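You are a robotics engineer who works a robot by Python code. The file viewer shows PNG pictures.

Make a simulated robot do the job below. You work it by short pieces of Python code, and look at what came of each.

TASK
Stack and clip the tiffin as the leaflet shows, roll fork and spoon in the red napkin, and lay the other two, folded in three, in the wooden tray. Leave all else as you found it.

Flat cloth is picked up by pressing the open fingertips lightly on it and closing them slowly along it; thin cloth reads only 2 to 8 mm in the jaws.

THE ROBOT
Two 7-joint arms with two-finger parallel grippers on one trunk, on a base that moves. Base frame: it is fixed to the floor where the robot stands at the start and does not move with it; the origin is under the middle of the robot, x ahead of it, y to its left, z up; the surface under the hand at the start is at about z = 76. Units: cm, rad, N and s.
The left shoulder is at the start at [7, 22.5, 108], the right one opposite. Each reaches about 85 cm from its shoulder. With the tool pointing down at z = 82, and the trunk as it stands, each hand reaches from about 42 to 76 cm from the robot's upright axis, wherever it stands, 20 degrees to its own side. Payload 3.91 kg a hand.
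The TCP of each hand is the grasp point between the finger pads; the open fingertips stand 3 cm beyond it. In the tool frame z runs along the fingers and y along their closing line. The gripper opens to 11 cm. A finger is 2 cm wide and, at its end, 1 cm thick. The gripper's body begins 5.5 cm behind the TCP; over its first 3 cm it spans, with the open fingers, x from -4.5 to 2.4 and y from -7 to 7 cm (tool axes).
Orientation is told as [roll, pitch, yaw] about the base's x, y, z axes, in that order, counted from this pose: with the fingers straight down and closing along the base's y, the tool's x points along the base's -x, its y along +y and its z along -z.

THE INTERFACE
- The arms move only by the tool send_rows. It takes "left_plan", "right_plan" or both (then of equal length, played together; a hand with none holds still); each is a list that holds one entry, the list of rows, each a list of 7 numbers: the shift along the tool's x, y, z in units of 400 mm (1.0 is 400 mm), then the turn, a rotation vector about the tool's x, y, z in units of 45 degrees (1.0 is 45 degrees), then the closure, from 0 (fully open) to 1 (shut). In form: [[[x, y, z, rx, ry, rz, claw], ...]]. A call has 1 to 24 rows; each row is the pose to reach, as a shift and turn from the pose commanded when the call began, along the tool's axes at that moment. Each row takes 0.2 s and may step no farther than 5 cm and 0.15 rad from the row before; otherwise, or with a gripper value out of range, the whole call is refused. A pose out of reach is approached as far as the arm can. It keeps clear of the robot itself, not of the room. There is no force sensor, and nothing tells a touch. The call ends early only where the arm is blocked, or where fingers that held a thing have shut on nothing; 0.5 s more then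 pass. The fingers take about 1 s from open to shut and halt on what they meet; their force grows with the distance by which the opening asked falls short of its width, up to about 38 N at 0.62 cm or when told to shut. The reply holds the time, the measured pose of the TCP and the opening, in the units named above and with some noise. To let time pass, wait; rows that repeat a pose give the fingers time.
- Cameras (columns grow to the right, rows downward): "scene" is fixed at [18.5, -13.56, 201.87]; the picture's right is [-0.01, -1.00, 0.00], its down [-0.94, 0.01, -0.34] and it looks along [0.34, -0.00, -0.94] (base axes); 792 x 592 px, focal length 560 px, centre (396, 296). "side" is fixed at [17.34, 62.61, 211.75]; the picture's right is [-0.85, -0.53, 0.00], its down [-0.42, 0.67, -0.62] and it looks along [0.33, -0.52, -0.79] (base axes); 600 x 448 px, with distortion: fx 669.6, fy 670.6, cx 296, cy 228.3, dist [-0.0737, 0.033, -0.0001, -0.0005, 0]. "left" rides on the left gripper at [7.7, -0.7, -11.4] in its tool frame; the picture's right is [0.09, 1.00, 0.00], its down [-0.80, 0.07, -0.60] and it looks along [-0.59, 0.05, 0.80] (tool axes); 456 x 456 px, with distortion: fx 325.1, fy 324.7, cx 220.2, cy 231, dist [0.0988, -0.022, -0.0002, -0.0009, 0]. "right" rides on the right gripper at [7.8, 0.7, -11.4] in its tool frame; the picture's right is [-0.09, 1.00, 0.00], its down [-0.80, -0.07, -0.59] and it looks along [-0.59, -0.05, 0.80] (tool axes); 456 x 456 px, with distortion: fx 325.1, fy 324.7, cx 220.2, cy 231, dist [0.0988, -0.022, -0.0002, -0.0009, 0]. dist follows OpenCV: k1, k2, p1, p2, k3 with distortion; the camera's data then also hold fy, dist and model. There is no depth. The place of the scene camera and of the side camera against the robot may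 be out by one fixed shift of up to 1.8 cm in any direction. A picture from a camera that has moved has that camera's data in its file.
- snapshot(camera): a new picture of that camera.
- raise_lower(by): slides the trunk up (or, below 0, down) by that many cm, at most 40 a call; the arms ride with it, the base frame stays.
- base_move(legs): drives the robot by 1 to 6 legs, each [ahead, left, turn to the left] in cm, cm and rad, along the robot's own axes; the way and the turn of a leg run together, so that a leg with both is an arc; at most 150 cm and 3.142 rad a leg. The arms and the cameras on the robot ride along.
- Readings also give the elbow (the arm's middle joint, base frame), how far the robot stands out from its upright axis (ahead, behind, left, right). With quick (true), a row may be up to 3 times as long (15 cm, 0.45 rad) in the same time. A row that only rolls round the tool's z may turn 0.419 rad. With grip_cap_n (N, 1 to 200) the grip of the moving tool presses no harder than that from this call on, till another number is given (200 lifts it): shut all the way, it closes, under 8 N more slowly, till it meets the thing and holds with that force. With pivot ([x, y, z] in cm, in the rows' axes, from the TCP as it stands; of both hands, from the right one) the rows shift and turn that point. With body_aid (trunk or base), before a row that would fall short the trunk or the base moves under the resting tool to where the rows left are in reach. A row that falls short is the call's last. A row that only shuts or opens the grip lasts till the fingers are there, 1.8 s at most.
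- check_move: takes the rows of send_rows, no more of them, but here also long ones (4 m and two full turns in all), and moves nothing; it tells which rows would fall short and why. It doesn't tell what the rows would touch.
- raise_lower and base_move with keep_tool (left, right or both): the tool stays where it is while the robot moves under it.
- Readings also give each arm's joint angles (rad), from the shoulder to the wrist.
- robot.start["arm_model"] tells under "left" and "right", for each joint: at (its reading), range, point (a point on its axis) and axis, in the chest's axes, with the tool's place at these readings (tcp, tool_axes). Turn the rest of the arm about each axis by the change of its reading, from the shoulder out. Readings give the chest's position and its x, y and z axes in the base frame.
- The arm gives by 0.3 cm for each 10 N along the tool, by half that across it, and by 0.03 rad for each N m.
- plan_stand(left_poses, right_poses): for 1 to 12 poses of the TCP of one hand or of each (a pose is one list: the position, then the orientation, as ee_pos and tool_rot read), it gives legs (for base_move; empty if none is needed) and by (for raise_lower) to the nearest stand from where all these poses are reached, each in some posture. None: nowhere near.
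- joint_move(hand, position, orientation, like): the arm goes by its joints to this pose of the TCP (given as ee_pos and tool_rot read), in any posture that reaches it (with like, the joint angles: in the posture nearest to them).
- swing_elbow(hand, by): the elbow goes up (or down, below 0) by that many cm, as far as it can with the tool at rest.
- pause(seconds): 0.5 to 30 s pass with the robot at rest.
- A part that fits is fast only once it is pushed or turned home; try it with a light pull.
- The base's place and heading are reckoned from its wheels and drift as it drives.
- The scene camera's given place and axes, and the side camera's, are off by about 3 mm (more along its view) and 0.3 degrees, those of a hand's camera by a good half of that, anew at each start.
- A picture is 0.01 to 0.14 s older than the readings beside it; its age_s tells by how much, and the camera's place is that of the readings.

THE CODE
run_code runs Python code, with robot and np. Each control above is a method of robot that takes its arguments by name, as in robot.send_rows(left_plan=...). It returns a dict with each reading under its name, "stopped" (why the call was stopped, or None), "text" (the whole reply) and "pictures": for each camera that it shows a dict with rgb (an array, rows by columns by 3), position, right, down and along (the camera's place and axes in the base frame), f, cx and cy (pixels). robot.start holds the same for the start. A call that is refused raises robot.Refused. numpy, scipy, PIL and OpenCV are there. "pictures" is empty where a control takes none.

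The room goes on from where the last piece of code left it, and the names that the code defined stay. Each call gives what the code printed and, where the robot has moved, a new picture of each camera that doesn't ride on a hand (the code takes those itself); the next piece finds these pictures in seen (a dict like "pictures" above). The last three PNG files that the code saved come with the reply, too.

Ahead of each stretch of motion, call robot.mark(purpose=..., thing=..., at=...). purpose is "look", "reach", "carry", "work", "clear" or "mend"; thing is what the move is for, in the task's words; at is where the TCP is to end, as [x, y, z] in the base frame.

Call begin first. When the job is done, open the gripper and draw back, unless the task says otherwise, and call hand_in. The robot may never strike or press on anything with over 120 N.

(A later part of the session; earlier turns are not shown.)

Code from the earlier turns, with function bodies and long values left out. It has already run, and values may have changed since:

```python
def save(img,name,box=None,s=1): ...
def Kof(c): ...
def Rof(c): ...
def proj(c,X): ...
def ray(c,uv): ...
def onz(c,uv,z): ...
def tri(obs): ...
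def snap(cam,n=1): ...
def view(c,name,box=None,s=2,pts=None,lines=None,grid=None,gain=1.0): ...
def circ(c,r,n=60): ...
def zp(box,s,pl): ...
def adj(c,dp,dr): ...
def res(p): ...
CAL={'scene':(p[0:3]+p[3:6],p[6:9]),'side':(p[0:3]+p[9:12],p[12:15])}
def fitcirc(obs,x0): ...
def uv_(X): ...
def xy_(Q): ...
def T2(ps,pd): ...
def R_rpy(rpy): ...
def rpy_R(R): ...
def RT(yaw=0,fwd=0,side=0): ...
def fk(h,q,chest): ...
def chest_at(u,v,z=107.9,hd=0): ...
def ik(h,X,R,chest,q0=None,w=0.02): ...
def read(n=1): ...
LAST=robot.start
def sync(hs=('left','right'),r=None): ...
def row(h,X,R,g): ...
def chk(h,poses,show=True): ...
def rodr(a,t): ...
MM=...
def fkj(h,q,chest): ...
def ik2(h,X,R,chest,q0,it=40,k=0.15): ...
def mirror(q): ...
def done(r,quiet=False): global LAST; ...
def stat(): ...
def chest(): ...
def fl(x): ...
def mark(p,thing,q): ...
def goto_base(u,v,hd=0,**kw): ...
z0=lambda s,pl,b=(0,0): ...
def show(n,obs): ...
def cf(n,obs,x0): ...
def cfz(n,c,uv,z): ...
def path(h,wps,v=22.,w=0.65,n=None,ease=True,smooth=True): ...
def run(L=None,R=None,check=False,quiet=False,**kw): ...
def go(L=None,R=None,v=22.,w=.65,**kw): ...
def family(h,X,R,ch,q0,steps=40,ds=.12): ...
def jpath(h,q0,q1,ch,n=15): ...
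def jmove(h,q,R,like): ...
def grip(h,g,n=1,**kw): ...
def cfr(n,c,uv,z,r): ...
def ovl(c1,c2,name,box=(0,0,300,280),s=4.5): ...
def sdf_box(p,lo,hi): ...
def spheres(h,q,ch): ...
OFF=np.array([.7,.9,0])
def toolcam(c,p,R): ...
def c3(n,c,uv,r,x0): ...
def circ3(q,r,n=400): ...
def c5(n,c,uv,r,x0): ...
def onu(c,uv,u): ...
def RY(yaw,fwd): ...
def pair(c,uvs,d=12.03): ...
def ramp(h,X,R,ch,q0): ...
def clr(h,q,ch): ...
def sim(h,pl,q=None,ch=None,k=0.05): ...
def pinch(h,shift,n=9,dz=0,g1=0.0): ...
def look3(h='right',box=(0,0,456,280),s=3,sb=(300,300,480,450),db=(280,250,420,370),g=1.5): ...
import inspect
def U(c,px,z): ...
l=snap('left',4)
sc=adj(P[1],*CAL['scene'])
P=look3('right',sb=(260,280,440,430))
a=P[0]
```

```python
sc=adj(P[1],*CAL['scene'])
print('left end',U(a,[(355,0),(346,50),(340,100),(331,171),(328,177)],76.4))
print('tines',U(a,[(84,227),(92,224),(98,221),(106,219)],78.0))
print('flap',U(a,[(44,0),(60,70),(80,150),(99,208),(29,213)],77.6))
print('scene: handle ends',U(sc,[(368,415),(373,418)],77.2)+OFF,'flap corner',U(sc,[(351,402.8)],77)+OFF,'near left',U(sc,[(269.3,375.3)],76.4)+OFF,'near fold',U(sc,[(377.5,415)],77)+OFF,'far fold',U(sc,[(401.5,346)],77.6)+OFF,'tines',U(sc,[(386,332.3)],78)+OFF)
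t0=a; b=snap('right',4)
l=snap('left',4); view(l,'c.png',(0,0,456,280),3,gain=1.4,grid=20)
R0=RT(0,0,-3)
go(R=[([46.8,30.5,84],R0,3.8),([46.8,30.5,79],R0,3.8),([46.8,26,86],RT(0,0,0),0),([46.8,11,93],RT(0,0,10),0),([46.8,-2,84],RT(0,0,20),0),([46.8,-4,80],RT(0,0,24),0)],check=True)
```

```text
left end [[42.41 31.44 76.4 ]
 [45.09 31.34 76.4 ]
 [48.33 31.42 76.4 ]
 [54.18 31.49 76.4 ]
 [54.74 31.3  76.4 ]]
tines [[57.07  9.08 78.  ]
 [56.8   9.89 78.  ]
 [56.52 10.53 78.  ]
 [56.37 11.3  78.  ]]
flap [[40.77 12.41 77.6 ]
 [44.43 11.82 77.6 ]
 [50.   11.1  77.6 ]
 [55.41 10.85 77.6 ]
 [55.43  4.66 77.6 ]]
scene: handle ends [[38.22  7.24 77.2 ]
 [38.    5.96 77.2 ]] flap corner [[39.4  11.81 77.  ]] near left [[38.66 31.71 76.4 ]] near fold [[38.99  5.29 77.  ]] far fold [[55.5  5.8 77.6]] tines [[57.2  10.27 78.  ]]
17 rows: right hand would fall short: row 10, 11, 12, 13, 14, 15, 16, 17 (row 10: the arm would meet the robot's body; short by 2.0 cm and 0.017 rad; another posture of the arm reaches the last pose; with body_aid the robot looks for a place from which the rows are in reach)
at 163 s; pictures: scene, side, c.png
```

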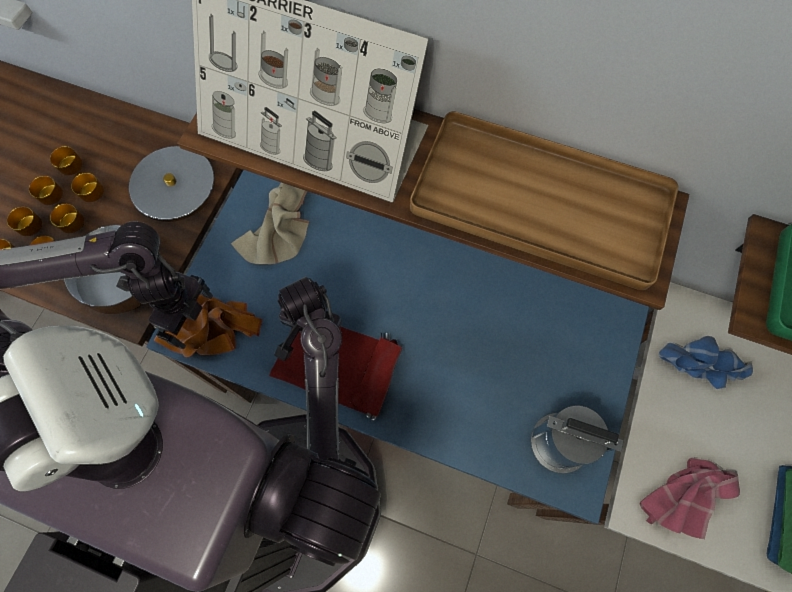

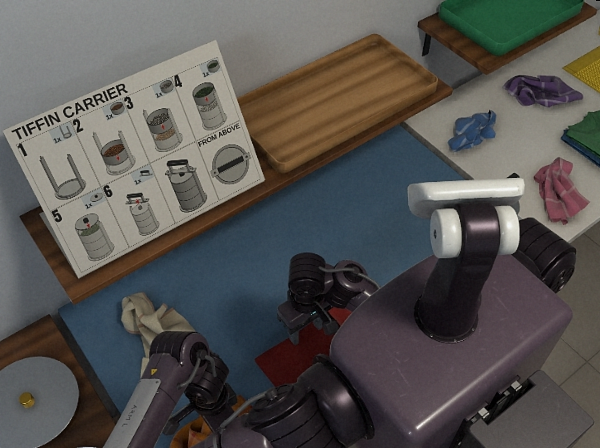

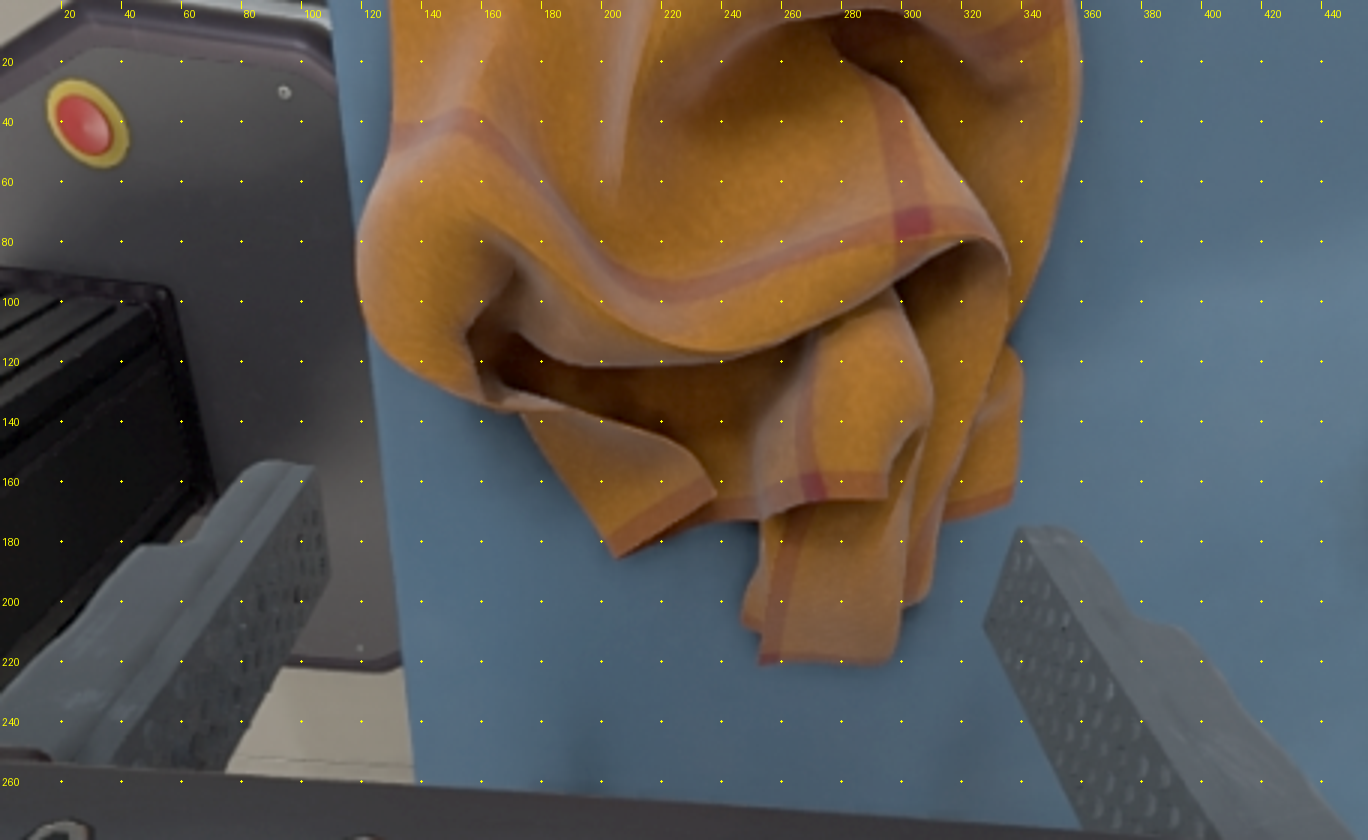

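```python
def tst(s1,s2,s3,zt=93,fw=0,yaw=0):
    print(s1,s2,s3,zt,fw,yaw,end=' ')
    go(R=[([46.8,30.5,84],R0,3.8),([46.8,30.5,79],R0,3.8),([46.8,26,86],RT(yaw,fw,0),0),([46.8,11,zt],RT(yaw,fw,s1),0),([46.8,-2,84],RT(yaw,fw,s2),0),([46.8,-4,80],RT(yaw,fw,s3),0)],check=True)
tst(0,0,0); tst(0,0,0,90); tst(-10,0,10,90); tst(-15,-10,0,92); tst(0,10,20,88); tst(0,0,0,90,-10)
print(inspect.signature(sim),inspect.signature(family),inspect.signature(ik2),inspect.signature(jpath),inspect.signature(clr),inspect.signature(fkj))
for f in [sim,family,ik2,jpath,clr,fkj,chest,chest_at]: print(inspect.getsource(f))
```

```text
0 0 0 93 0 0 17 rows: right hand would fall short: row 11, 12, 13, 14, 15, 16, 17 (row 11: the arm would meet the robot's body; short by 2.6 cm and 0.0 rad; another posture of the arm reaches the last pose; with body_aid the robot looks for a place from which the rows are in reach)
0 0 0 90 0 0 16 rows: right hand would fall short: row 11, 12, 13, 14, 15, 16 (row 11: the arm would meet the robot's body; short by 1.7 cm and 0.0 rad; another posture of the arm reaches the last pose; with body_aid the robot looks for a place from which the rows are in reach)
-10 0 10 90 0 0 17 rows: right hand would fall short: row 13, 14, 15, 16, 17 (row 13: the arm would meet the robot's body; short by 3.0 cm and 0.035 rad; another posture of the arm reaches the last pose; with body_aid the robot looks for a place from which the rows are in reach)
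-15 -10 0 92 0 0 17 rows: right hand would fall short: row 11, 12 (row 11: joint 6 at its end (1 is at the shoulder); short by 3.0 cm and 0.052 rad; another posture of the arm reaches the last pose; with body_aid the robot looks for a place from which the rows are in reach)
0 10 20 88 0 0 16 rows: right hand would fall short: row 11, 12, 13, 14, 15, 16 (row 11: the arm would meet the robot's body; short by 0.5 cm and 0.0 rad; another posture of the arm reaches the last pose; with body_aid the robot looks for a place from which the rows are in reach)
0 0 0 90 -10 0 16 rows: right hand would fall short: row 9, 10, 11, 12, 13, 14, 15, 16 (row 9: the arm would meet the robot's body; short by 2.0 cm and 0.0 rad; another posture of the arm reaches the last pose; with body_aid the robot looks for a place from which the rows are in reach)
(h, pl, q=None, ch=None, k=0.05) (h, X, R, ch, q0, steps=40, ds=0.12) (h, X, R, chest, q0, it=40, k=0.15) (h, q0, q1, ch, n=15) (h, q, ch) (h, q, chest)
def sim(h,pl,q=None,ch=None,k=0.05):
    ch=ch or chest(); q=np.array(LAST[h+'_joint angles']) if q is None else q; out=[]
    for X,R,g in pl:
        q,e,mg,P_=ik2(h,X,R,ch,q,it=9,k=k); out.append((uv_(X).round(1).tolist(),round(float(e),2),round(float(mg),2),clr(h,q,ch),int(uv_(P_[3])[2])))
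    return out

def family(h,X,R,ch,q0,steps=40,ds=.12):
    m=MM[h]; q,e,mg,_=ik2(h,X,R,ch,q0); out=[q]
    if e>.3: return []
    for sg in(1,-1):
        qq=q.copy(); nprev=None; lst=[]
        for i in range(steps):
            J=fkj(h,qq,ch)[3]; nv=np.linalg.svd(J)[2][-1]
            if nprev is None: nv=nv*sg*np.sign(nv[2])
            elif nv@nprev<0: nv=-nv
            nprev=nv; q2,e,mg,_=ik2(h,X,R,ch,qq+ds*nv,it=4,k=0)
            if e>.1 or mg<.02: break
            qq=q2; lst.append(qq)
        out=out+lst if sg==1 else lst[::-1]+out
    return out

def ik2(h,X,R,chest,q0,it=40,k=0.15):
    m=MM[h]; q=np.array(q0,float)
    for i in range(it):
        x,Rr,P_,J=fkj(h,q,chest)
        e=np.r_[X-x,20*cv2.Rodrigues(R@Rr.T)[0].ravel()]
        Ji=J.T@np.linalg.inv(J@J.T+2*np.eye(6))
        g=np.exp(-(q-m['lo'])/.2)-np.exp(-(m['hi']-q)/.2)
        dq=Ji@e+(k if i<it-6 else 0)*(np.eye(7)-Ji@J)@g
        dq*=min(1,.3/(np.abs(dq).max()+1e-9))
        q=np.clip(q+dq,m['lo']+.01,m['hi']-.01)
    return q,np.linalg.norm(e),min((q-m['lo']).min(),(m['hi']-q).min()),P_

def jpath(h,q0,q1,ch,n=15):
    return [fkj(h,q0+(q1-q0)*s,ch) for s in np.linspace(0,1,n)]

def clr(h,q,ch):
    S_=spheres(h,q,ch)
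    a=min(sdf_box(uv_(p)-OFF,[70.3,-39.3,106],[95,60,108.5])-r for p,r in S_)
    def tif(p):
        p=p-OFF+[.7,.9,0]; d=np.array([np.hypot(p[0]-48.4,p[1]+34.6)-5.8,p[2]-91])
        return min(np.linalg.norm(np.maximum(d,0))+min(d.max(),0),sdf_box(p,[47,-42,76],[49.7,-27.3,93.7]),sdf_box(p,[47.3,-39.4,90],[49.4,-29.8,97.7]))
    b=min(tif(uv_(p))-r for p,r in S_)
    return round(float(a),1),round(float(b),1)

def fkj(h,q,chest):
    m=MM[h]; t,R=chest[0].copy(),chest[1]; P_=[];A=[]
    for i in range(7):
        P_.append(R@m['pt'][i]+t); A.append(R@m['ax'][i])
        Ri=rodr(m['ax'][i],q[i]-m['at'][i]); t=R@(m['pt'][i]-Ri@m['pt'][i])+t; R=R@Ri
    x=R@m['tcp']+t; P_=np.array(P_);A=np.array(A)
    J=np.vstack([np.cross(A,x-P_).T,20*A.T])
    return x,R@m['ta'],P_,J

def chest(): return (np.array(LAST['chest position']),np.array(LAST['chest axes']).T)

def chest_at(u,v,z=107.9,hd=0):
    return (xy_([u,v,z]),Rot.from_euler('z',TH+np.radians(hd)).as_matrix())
at 163 s; pictures: scene, side
```

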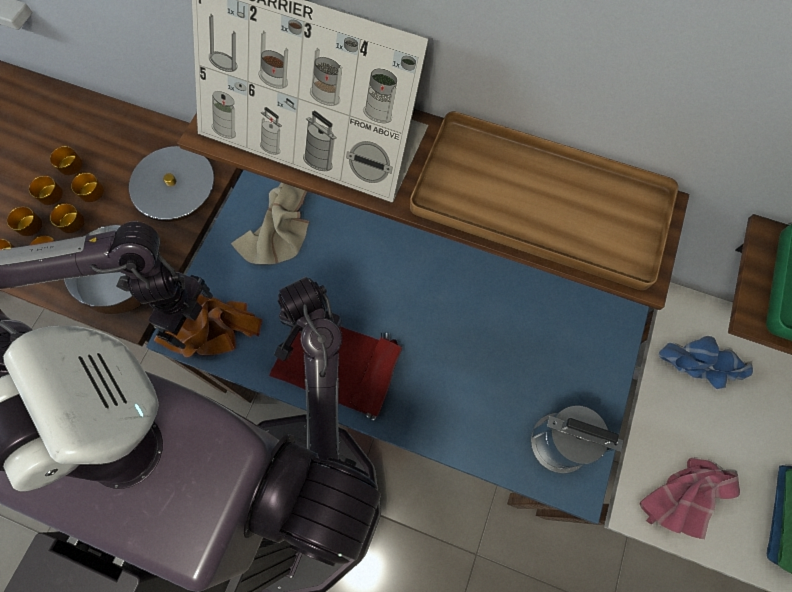

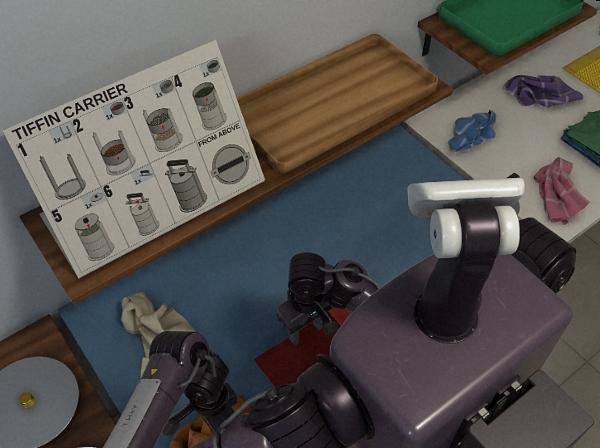

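```python
wp=[([46.8,30.5,84],R0,3.8),([46.8,30.5,79],R0,3.8),([46.8,26,86],RT(0,0,0),0),([46.8,11,93],RT(0,0,5),0),([46.8,-2,84],RT(0,0,15),0),([46.8,-4,80],RT(0,0,20),0)]
q0=np.array(LAST['right_joint angles'])
for cz in (130.4,135,139,143):
    ch=chest_at(12.3,24,cz,.5); print('cz',cz)
    for q_,R_,_ in wp[1:]:
        F=family('right',xy_(q_),R_,ch,q0)
        if not F: print('  none',q_); continue
        m=MM['right']; mg=[min((f-m['lo']).min(),(m['hi']-f).min()) for f in F]
        E=np.array([uv_(fkj('right',f,ch)[2][3]) for f in F]); k=int(np.argmax(mg))
        print('  ',q_,'n',len(F),'best mg %.2f'%mg[k],F[k],'elb',E[k],' elb v range',E[:,1].min().round(0),E[:,1].max().round(0))
for fw in (10,20): 
    print(fw,end=' ')
    go(R=[([46.8,30.5,84],RT(0,fw,-3),3.8),([46.8,30.5,79],RT(0,fw,-3),3.8),([46.8,26,86],RT(0,fw,0),0),([46.8,11,93],RT(0,fw,0),0),([46.8,-2,84],RT(0,fw,10),0),([46.8,-4,80],RT(0,fw,20),0)],check=True)
```

```text
cz 130.4
   [46.8, 30.5, 79] n 35 best mg 0.36 [ 0.08 -0.04 -0.84  1.46 -0.01 -1.59  0.85] elb [ 22.99   4.56 100.8 ]  elb v range 5.0 12.0
   [46.8, 26, 86] n 31 best mg 0.25 [-0.03  0.02 -0.71  1.79  0.   -1.75  0.72] elb [ 19.91   2.42 100.44]  elb v range 0.0 13.0
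   [46.8, 11, 93] n 17 best mg 0.09 [-0.28 -0.04 -0.21  2.19 -0.01 -1.91  0.22] elb [ 12.95   3.22 101.11]  elb v range -7.0 12.0
   [46.8, -2, 84] n 16 best mg 0.21 [-0.22 -0.19  0.24  1.93  0.64 -1.79 -0.89] elb [ 14.74   6.79 101.18]  elb v range -2.0 12.0
  none [46.8, -4, 80]
cz 135
   [46.8, 30.5, 79] n 46 best mg 0.38 [ 0.38 -0.02 -0.95  1.13 -1.06 -1.27  1.96] elb [ 31.31   4.18 107.69]  elb v range 4.0 14.0
   [46.8, 26, 86] n 31 best mg 0.38 [-0.04  0.03 -0.71  1.67 -0.   -1.63  0.72] elb [ 19.68   2.24 105.04]  elb v range 2.0 7.0
   [46.8, 11, 93] n 26 best mg 0.23 [-0.31 -0.01 -0.22  2.09  0.04 -1.78  0.17] elb [ 11.92   2.5  105.93]  elb v range -9.0 12.0
   [46.8, -2, 84] n 1 best mg 0.01 [-0.13 -0.39  0.63  1.82 -0.39 -1.64 -0.27] elb [ 17.09  12.07 106.92]  elb v range 12.0 12.0
   [46.8, -4, 80] n 11 best mg 0.11 [ 0.1  -0.29  1.01  1.48 -1.29 -1.62  0.33] elb [ 23.32   8.78 106.14]  elb v range 8.0 11.0
cz 139
   [46.8, 30.5, 79] n 42 best mg 0.38 [ 0.44 -0.03 -1.1   0.99 -0.9  -1.11  1.9 ] elb [ 32.74   4.42 112.39]  elb v range 4.0 14.0
   [46.8, 26, 86] n 54 best mg 0.43 [-0.    0.03 -0.65  1.53 -0.41 -1.51  1.07] elb [ 20.79   2.1  109.07]  elb v range -2.0 14.0
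   [46.8, 11, 93] n 30 best mg 0.35 [-0.33 -0.03 -0.19  2.   -0.02 -1.66  0.2 ] elb [ 11.36   2.99 110.09]  elb v range -5.0 12.0
   [46.8, -2, 84] n 35 best mg 0.18 [-0.06 -0.22  0.72  1.56 -1.22 -1.5   0.5 ] elb [ 18.98   7.03 109.49]  elb v range 4.0 12.0
   [46.8, -4, 80] n 67 best mg 0.86 [ 0.71  1.03 -1.62  1.46 -0.61  0.02  1.86] elb [ 30.42 -22.91 126.16]  elb v range -23.0 11.0
cz 143
   [46.8, 30.5, 79] n 38 best mg 0.33 [ 0.37 -0.07 -1.06  0.86 -0.59 -1.08  1.57] elb [ 30.94   5.79 115.71]  elb v range 6.0 13.0
   [46.8, 26, 86] n 47 best mg 0.51 [ 0.23  0.1  -0.82  1.3  -0.93 -1.27  1.72] elb [ 27.53   0.13 114.26]  elb v range -1.0 13.0
   [46.8, 11, 93] n 31 best mg 0.40 [-0.24 -0.   -0.39  1.82  0.93 -1.56 -0.55] elb [ 13.97   2.45 113.49]  elb v range 2.0 5.0
   [46.8, -2, 84] n 57 best mg 0.84 [ 0.77  0.99 -1.7   1.51 -0.62 -0.11  1.95] elb [ 31.92 -22.12 130.06]  elb v range -22.0 12.0
   [46.8, -4, 80] n 65 best mg 0.90 [ 0.63  0.93 -1.59  1.29 -0.57  0.06  1.8 ] elb [ 30.95 -20.97 127.37]  elb v range -21.0 11.0
10 17 rows: right hand would fall short: row 13, 14, 15, 16, 17 (row 13: the arm would meet the robot's body; short by 0.8 cm and 0.0 rad; another posture of the arm reaches the last pose; with body_aid the robot looks for a place from which the rows are in reach)
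20 17 rows: every row is in reach
at 163 s; pictures: scene, side
```

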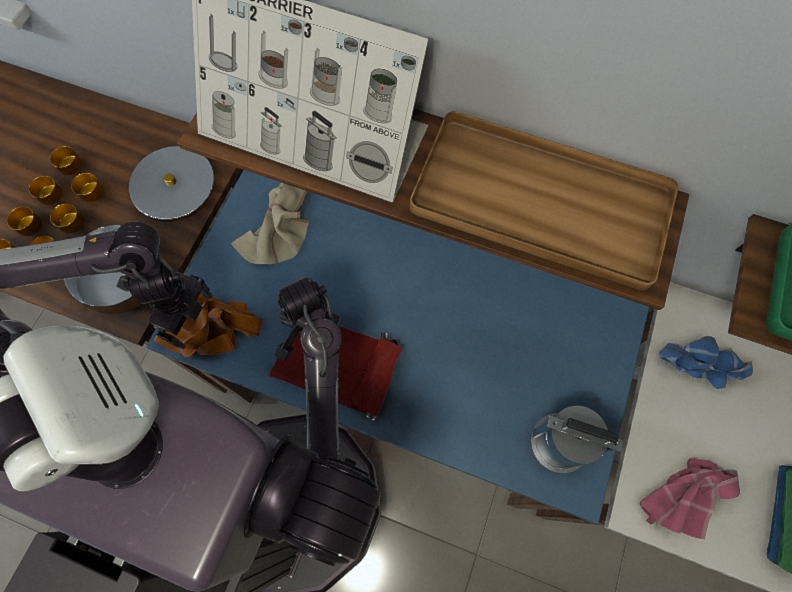

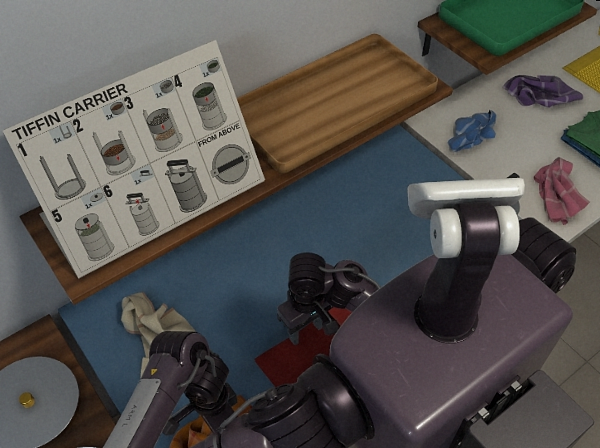

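```python
r=done(robot.raise_lower(by=10,keep_tool='right')); sync()
for args in [(5,15,20),(0,0,0),(0,10,20)]: tst(*args)
```

```text
left uv [ 41.71  48.53 100.92] z [ 0.  0. -1.] x [-0.  1.  0.] open 11.0 q [ 0.67  1.17 -1.1   2.24 -1.46 -0.49  0.96] elb [ 27.7   73.35 130.4 ]
right uv [48.3  22.38 90.94] z [ 0.  0. -1.] x [-1.  0.  0.] open 5.04 q [-0.07  0.01 -0.51  1.68 -0.46 -1.62  0.97] elb [ 18.97   1.94 110.3 ]
base [12.02 23.97] hd 0.5 chest z 140.37 t 165.0
5 15 20 93 0 0 17 rows: every row is in reach
0 0 0 93 0 0 17 rows: every row is in reach
0 10 20 93 0 0 17 rows: every row is in reach
at 165 s; pictures: scene, side
```

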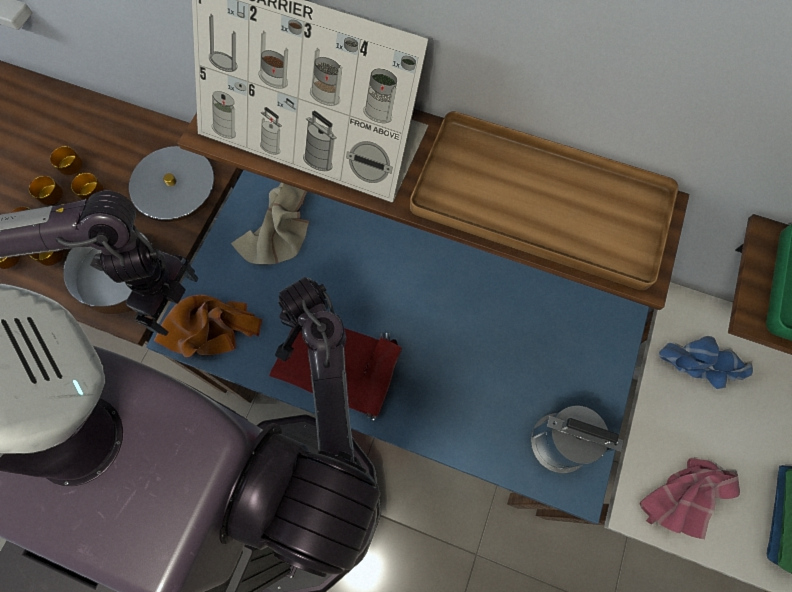

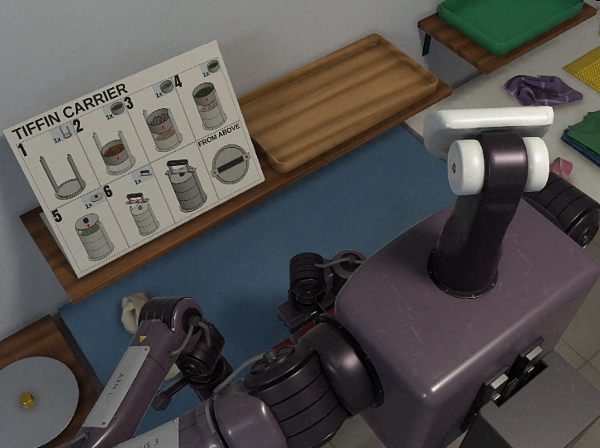

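```python
OR_sc=snap('scene',10); OR_l2=snap('left',6); OR_l1=l; OR_r=a
mark('reach','red napkin',[46.9,30.05,79])
go(R=[([47.0,29.6,83],R0,3.8),([46.9,30.05,80.5],R0,3.8),([46.9,30.05,79.0],R0,3.8)],v=16)
a=snap('right',4); view(a,'a.png',(100,60,360,260),4,gain=1.5,grid=20)
print(U(a,[(262,160)],76.3))
```

```text
left uv [ 41.69  48.52 100.98] z [ 0.  0. -1.] x [-0.  1.  0.] open 11.0 q [ 0.67  1.17 -1.1   2.24 -1.46 -0.49  0.96] elb [ 27.7   73.35 130.4 ]
right uv [46.94 30.07 79.23] z [ 0.   -0.05 -1.  ] x [-1.  0. -0.] open 3.83 q [ 0.18 -0.06 -0.88  1.1  -0.25 -1.29  1.12] elb [ 25.8    4.79 111.3 ]
base [12.02 23.97] hd 0.5 chest z 140.39 t 166.5
 err right [0.04 0.02 0.23] [ 0.02 -0.11 -0.04]
[[45.81 32.   76.3 ]]
at 167 s; pictures: scene, side, a.png
```

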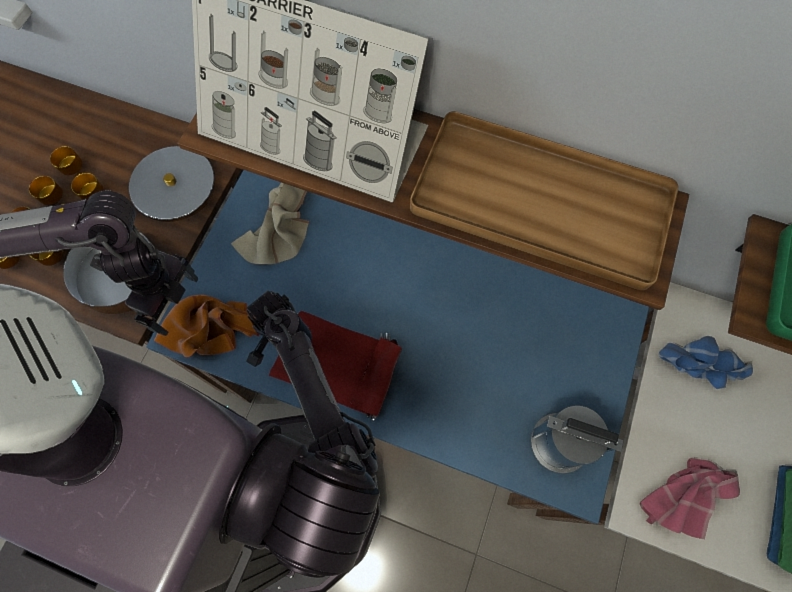

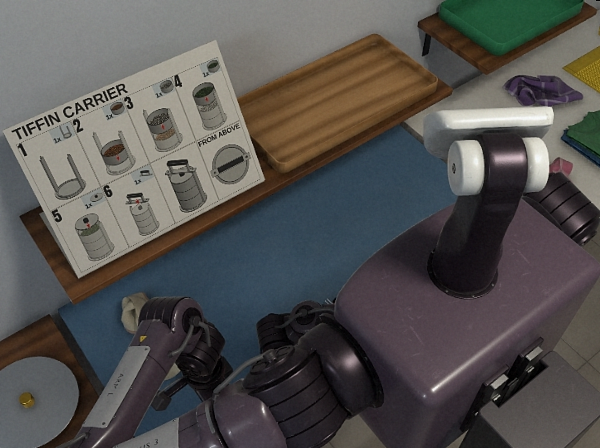

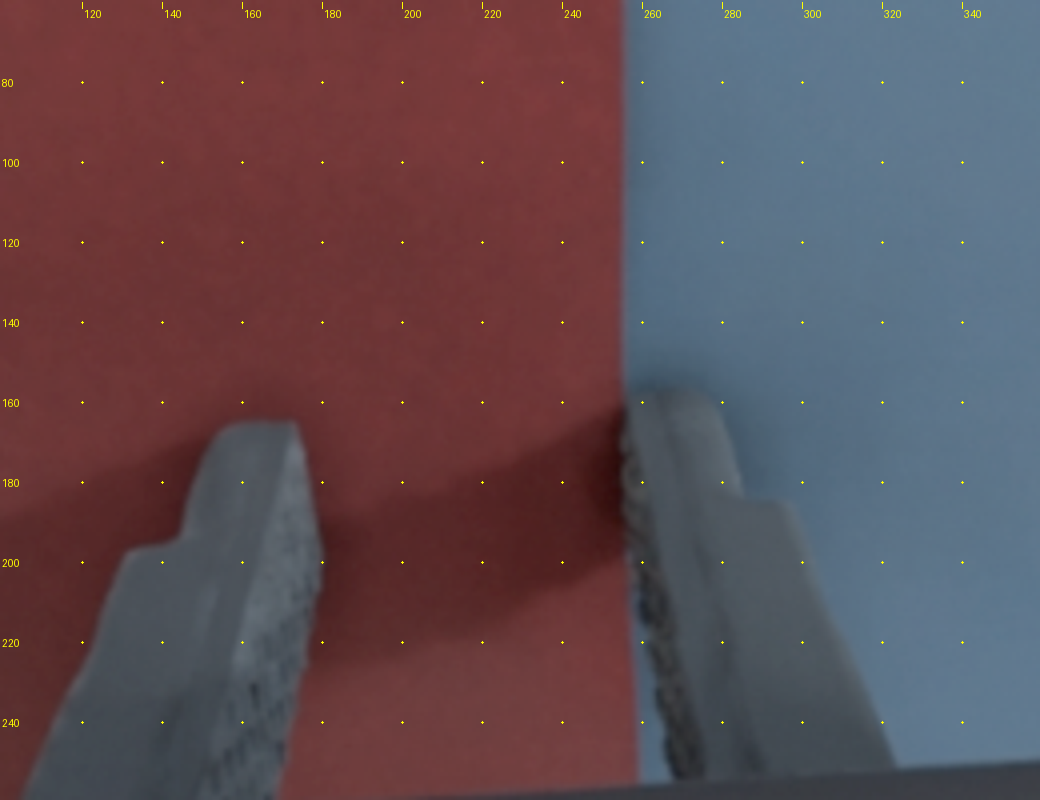

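```python
run(None,pinch('right',[0,-1.5,0],n=4))
a=snap('right',4); view(a,'a.png',(100,40,360,260),4,gain=1.5,grid=20)
```

```text
left uv [ 41.71  48.52 100.97] z [ 0.  0. -1.] x [-0.  1.  0.] open 11.0 q [ 0.67  1.17 -1.1   2.24 -1.46 -0.49  0.96] elb [ 27.7   73.35 130.4 ]
right uv [46.96 28.59 79.17] z [ 0.   -0.05 -1.  ] x [-1.  0. -0.] open 0.25 q [ 0.16 -0.02 -0.86  1.14 -0.26 -1.29  1.11] elb [ 25.28   3.63 111.  ]
base [12.02 23.97] hd 0.5 chest z 140.38 t 168.2
 err right [0.06 0.04 0.17] [ 0.08 -0.17 -0.04]
at 168 s; pictures: scene, side, a.png
```

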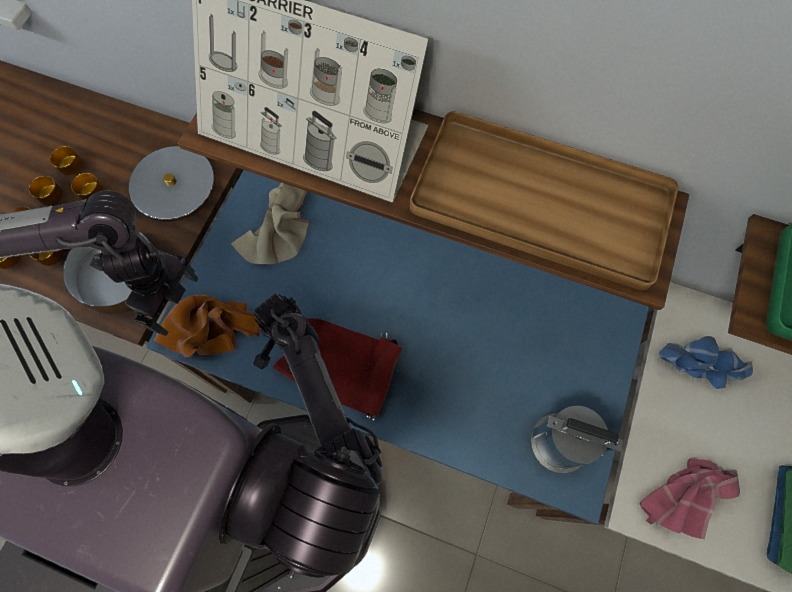

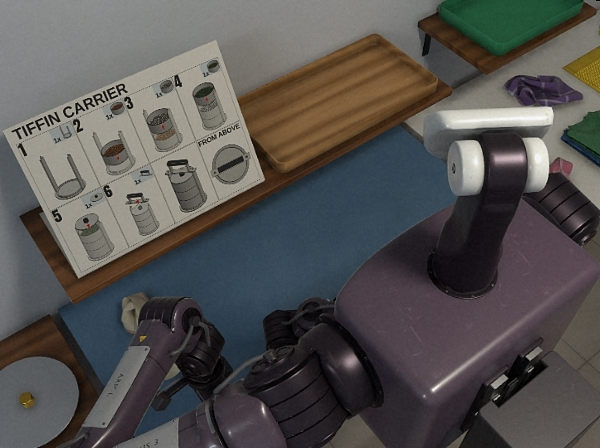

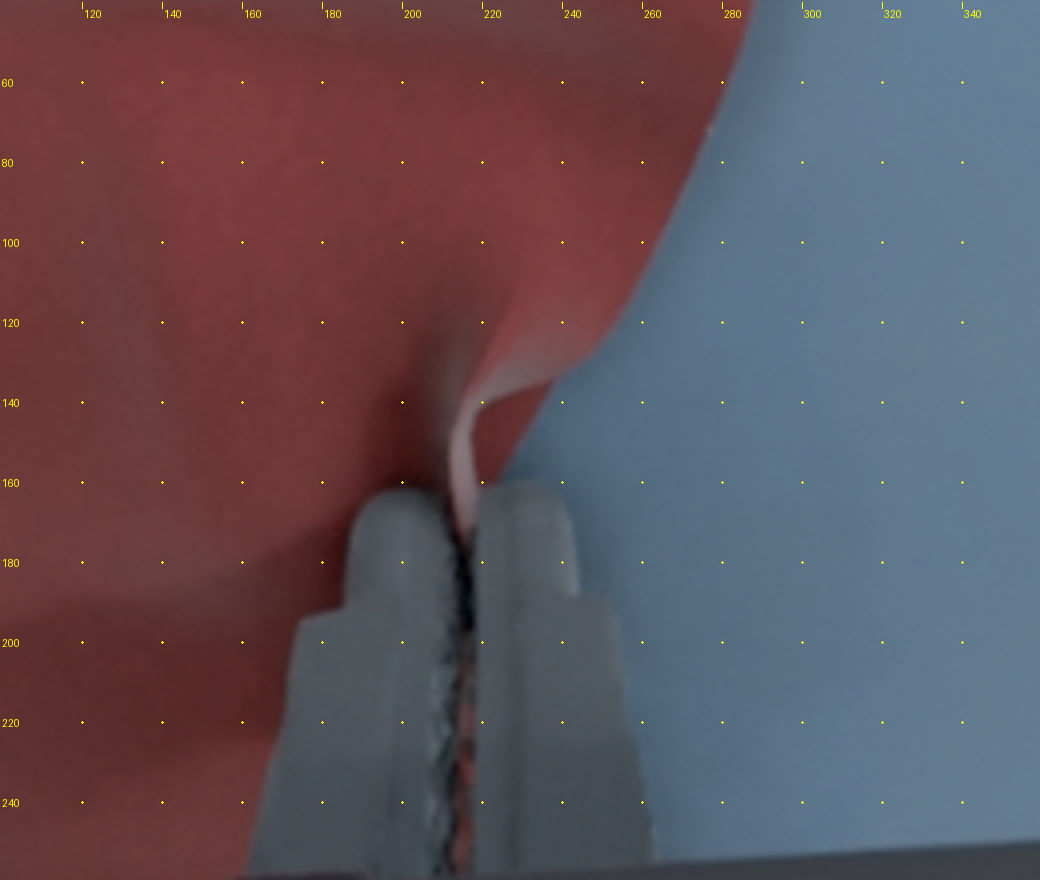

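```python
mark('work','red napkin',[46.9,-4,80])
go(R=[([46.9,27.6,82.2],RT(0,0,-2),None)],v=14)
P=look3('right',sb=(240,280,420,430))
l=snap('left',4); view(l,'c.png',(100,100,400,280),4,gain=1.5,grid=20)
```

```text
left uv [ 41.7   48.52 100.99] z [ 0.  0. -1.] x [-0.  1.  0.] open 11.0 q [ 0.67  1.17 -1.1   2.24 -1.46 -0.49  0.96] elb [ 27.7   73.35 130.4 ]
right uv [46.83 27.48 82.24] z [ 0.   -0.03 -1.  ] x [-1.  0. -0.] open 0.25 q [ 0.1   0.02 -0.8   1.31 -0.3  -1.38  1.1 ] elb [ 23.54   2.31 110.7 ]
base [12.02 23.97] hd 0.5 chest z 140.37 t 169.1
 err right [-0.07 -0.12  0.04] [-0.01 -0.23 -0.04]
at 169 s; pictures: scene, side, a.png, b.png, c.png
```

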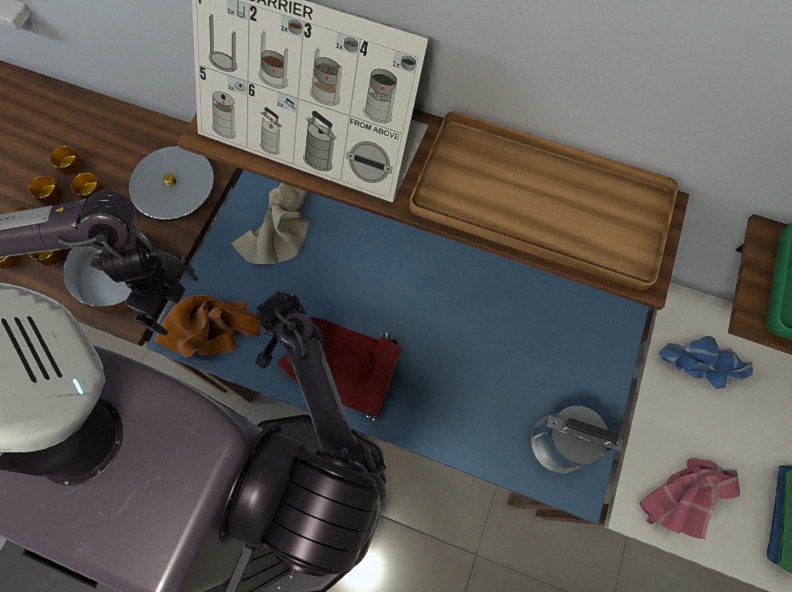

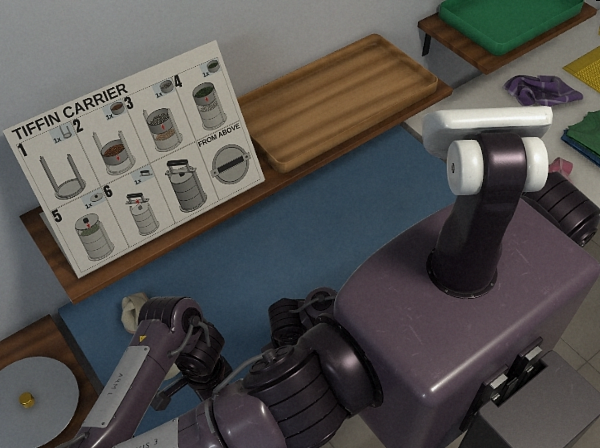

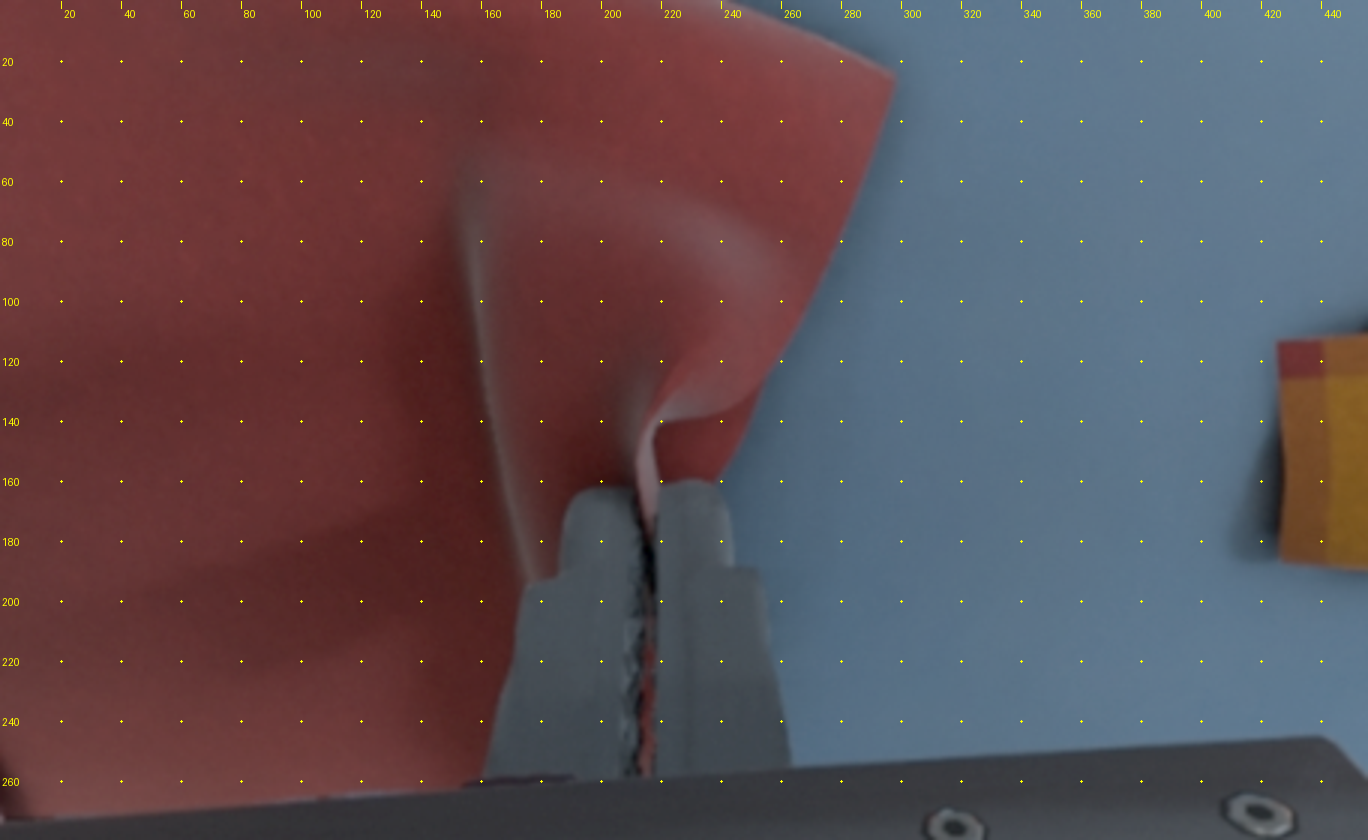

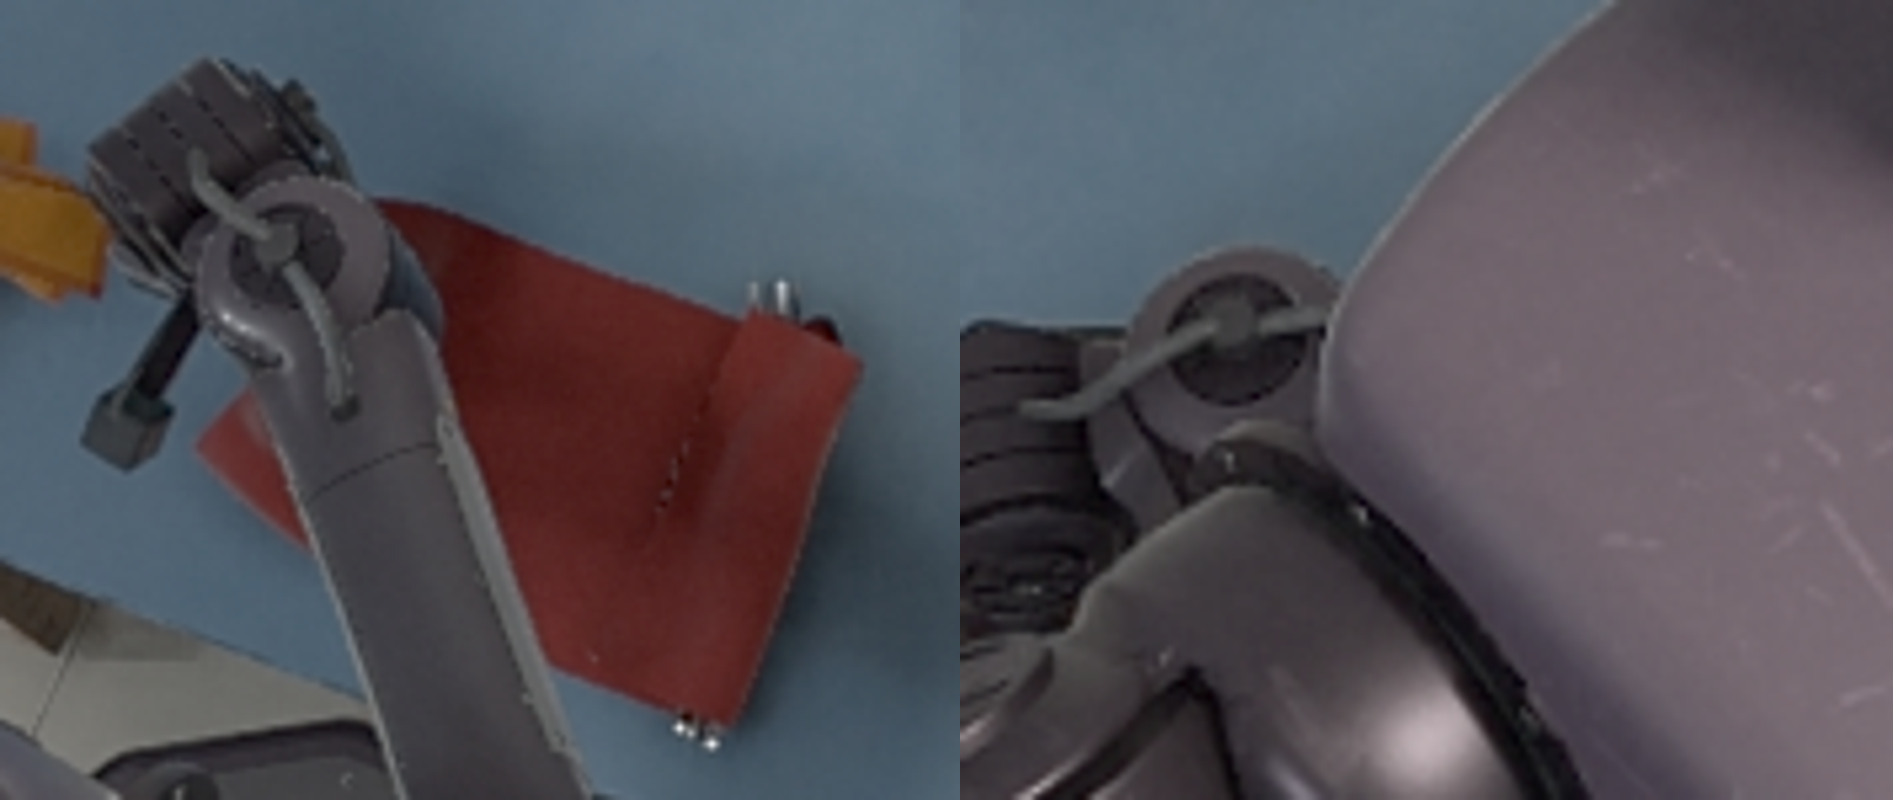

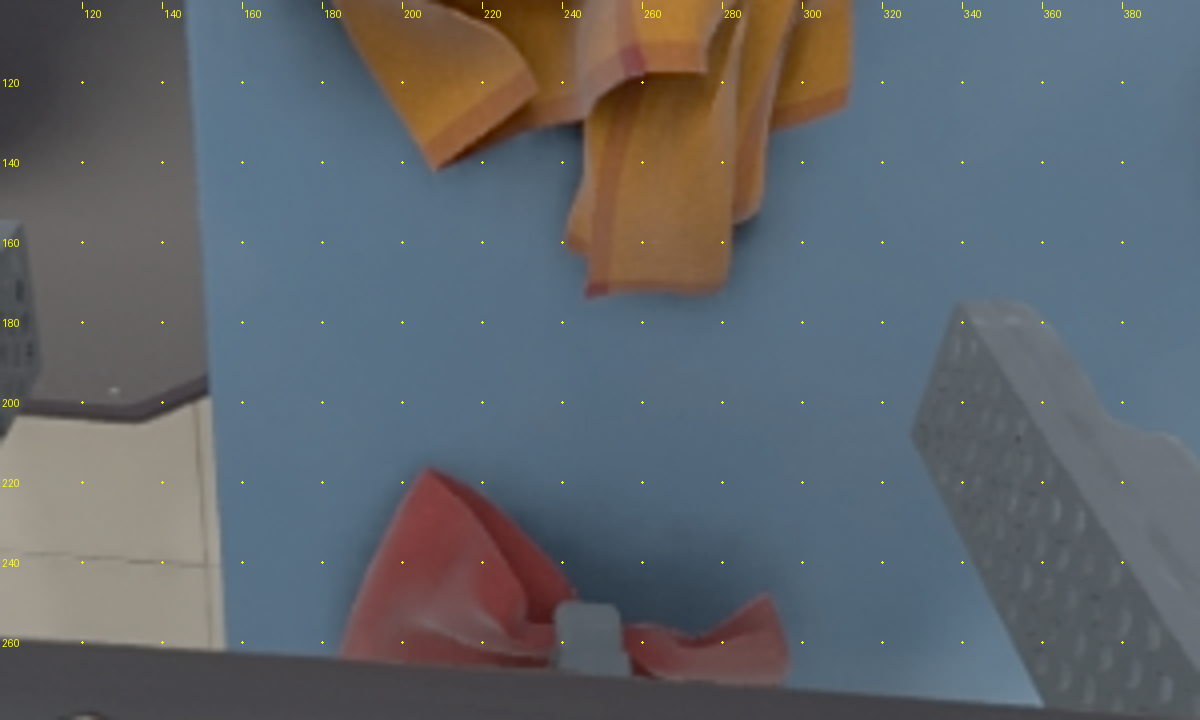

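```python
l=snap('left',12); view(l,'a.png',(170,200,320,275),9,gain=1.6,grid=10,pts=[xy_([46.85,27.4,79.2]),xy_([46.85,28.3,76.2]),xy_([55,31.4,76.2]),xy_([38.6,31.4,76.2])])
a=snap('right',10); view(a,'b.png',(140,0,330,270),4,gain=1.8,grid=20)
print(uv_(l['position']))
print(uv_(tri(l,(206,217),a,(298,25))[0]) if True else 0)
```

```text
[ 41.06  56.3  112.47]
Traceback (most recent call last):
  File "code91", line 4, in <module>
    print(uv_(tri(l,(206,217),a,(298,25))[0]) if True else 0)
              ~~~^^^^^^^^^^^^^^^^^^^^^^^^
TypeError: tri() takes 1 positional argument but 4 were given
at 169 s; pictures: a.png, b.png
```

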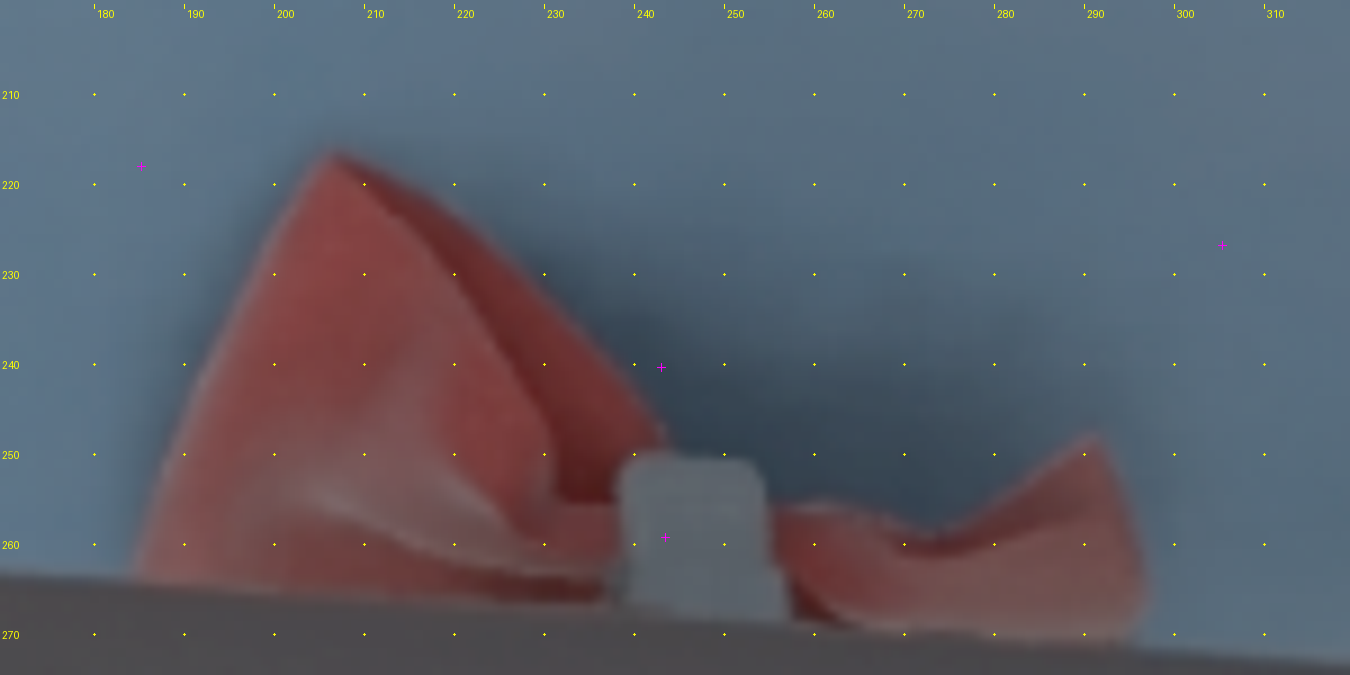

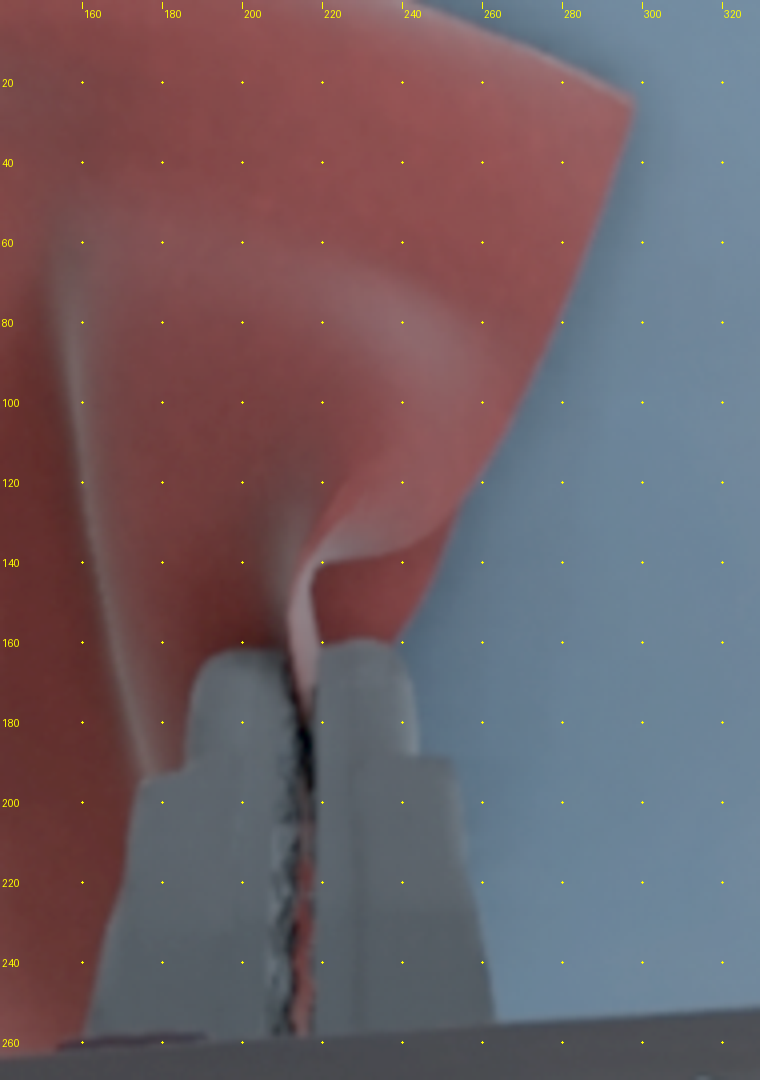

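```python
print('lower edge',U(l,[(244,249),(230,232),(215,221)],76.3))
mark('mend','red napkin',[46.9,28,82])
Rv=RT(0,0,0)
pl=path('right',[([46.9,26.3,80.2],RT(0,0,-3),None),([46.9,26.3,79.05],RT(0,0,-3),None)],v=10)
pl+=[(xy_([46.9,26.3+x,79.05]),RT(0,0,-3),0) for x in (0.6,1.4,2.1)]
pl+=[(xy_([46.9,29.0,79.05]),RT(0,0,-3),1.6),(xy_([46.9,29.5,79.1]),RT(0,0,-3),2.6)]
pl+=[(xy_([46.9,29.3,80.6]),RT(0,0,-2),3.6),(xy_([47.2,28.2,82.6]),RT(0,0,-1),5.2),(xy_([47.4,27.4,83.5]),Rv,6.4)]
run(None,pl)
P=look3('right',sb=(240,280,420,430))
l=snap('left',6); view(l,'c.png',(150,170,350,280),6,gain=1.5,grid=20)
```

```text
lower edge [[47.18 26.82 76.3 ]
 [44.85 29.68 76.3 ]
 [42.63 31.34 76.3 ]]
left uv [ 41.74  48.53 100.97] z [ 0.  0. -1.] x [-0.  1.  0.] open 11.0 q [ 0.67  1.17 -1.1   2.24 -1.46 -0.49  0.96] elb [ 27.7   73.35 130.4 ]
right uv [47.41 27.32 83.55] z [ 0.  0. -1.] x [-1.  0.  0.] open 6.38 q [ 0.07  0.01 -0.73  1.37 -0.32 -1.4   1.05] elb [ 22.69   2.3  110.5 ]
base [12.02 23.97] hd 0.5 chest z 140.37 t 172.0
 err right [ 0.01 -0.08  0.05] [ 0.    0.   -0.04]
at 172 s; pictures: scene, side, a.png, b.png, c.png
```

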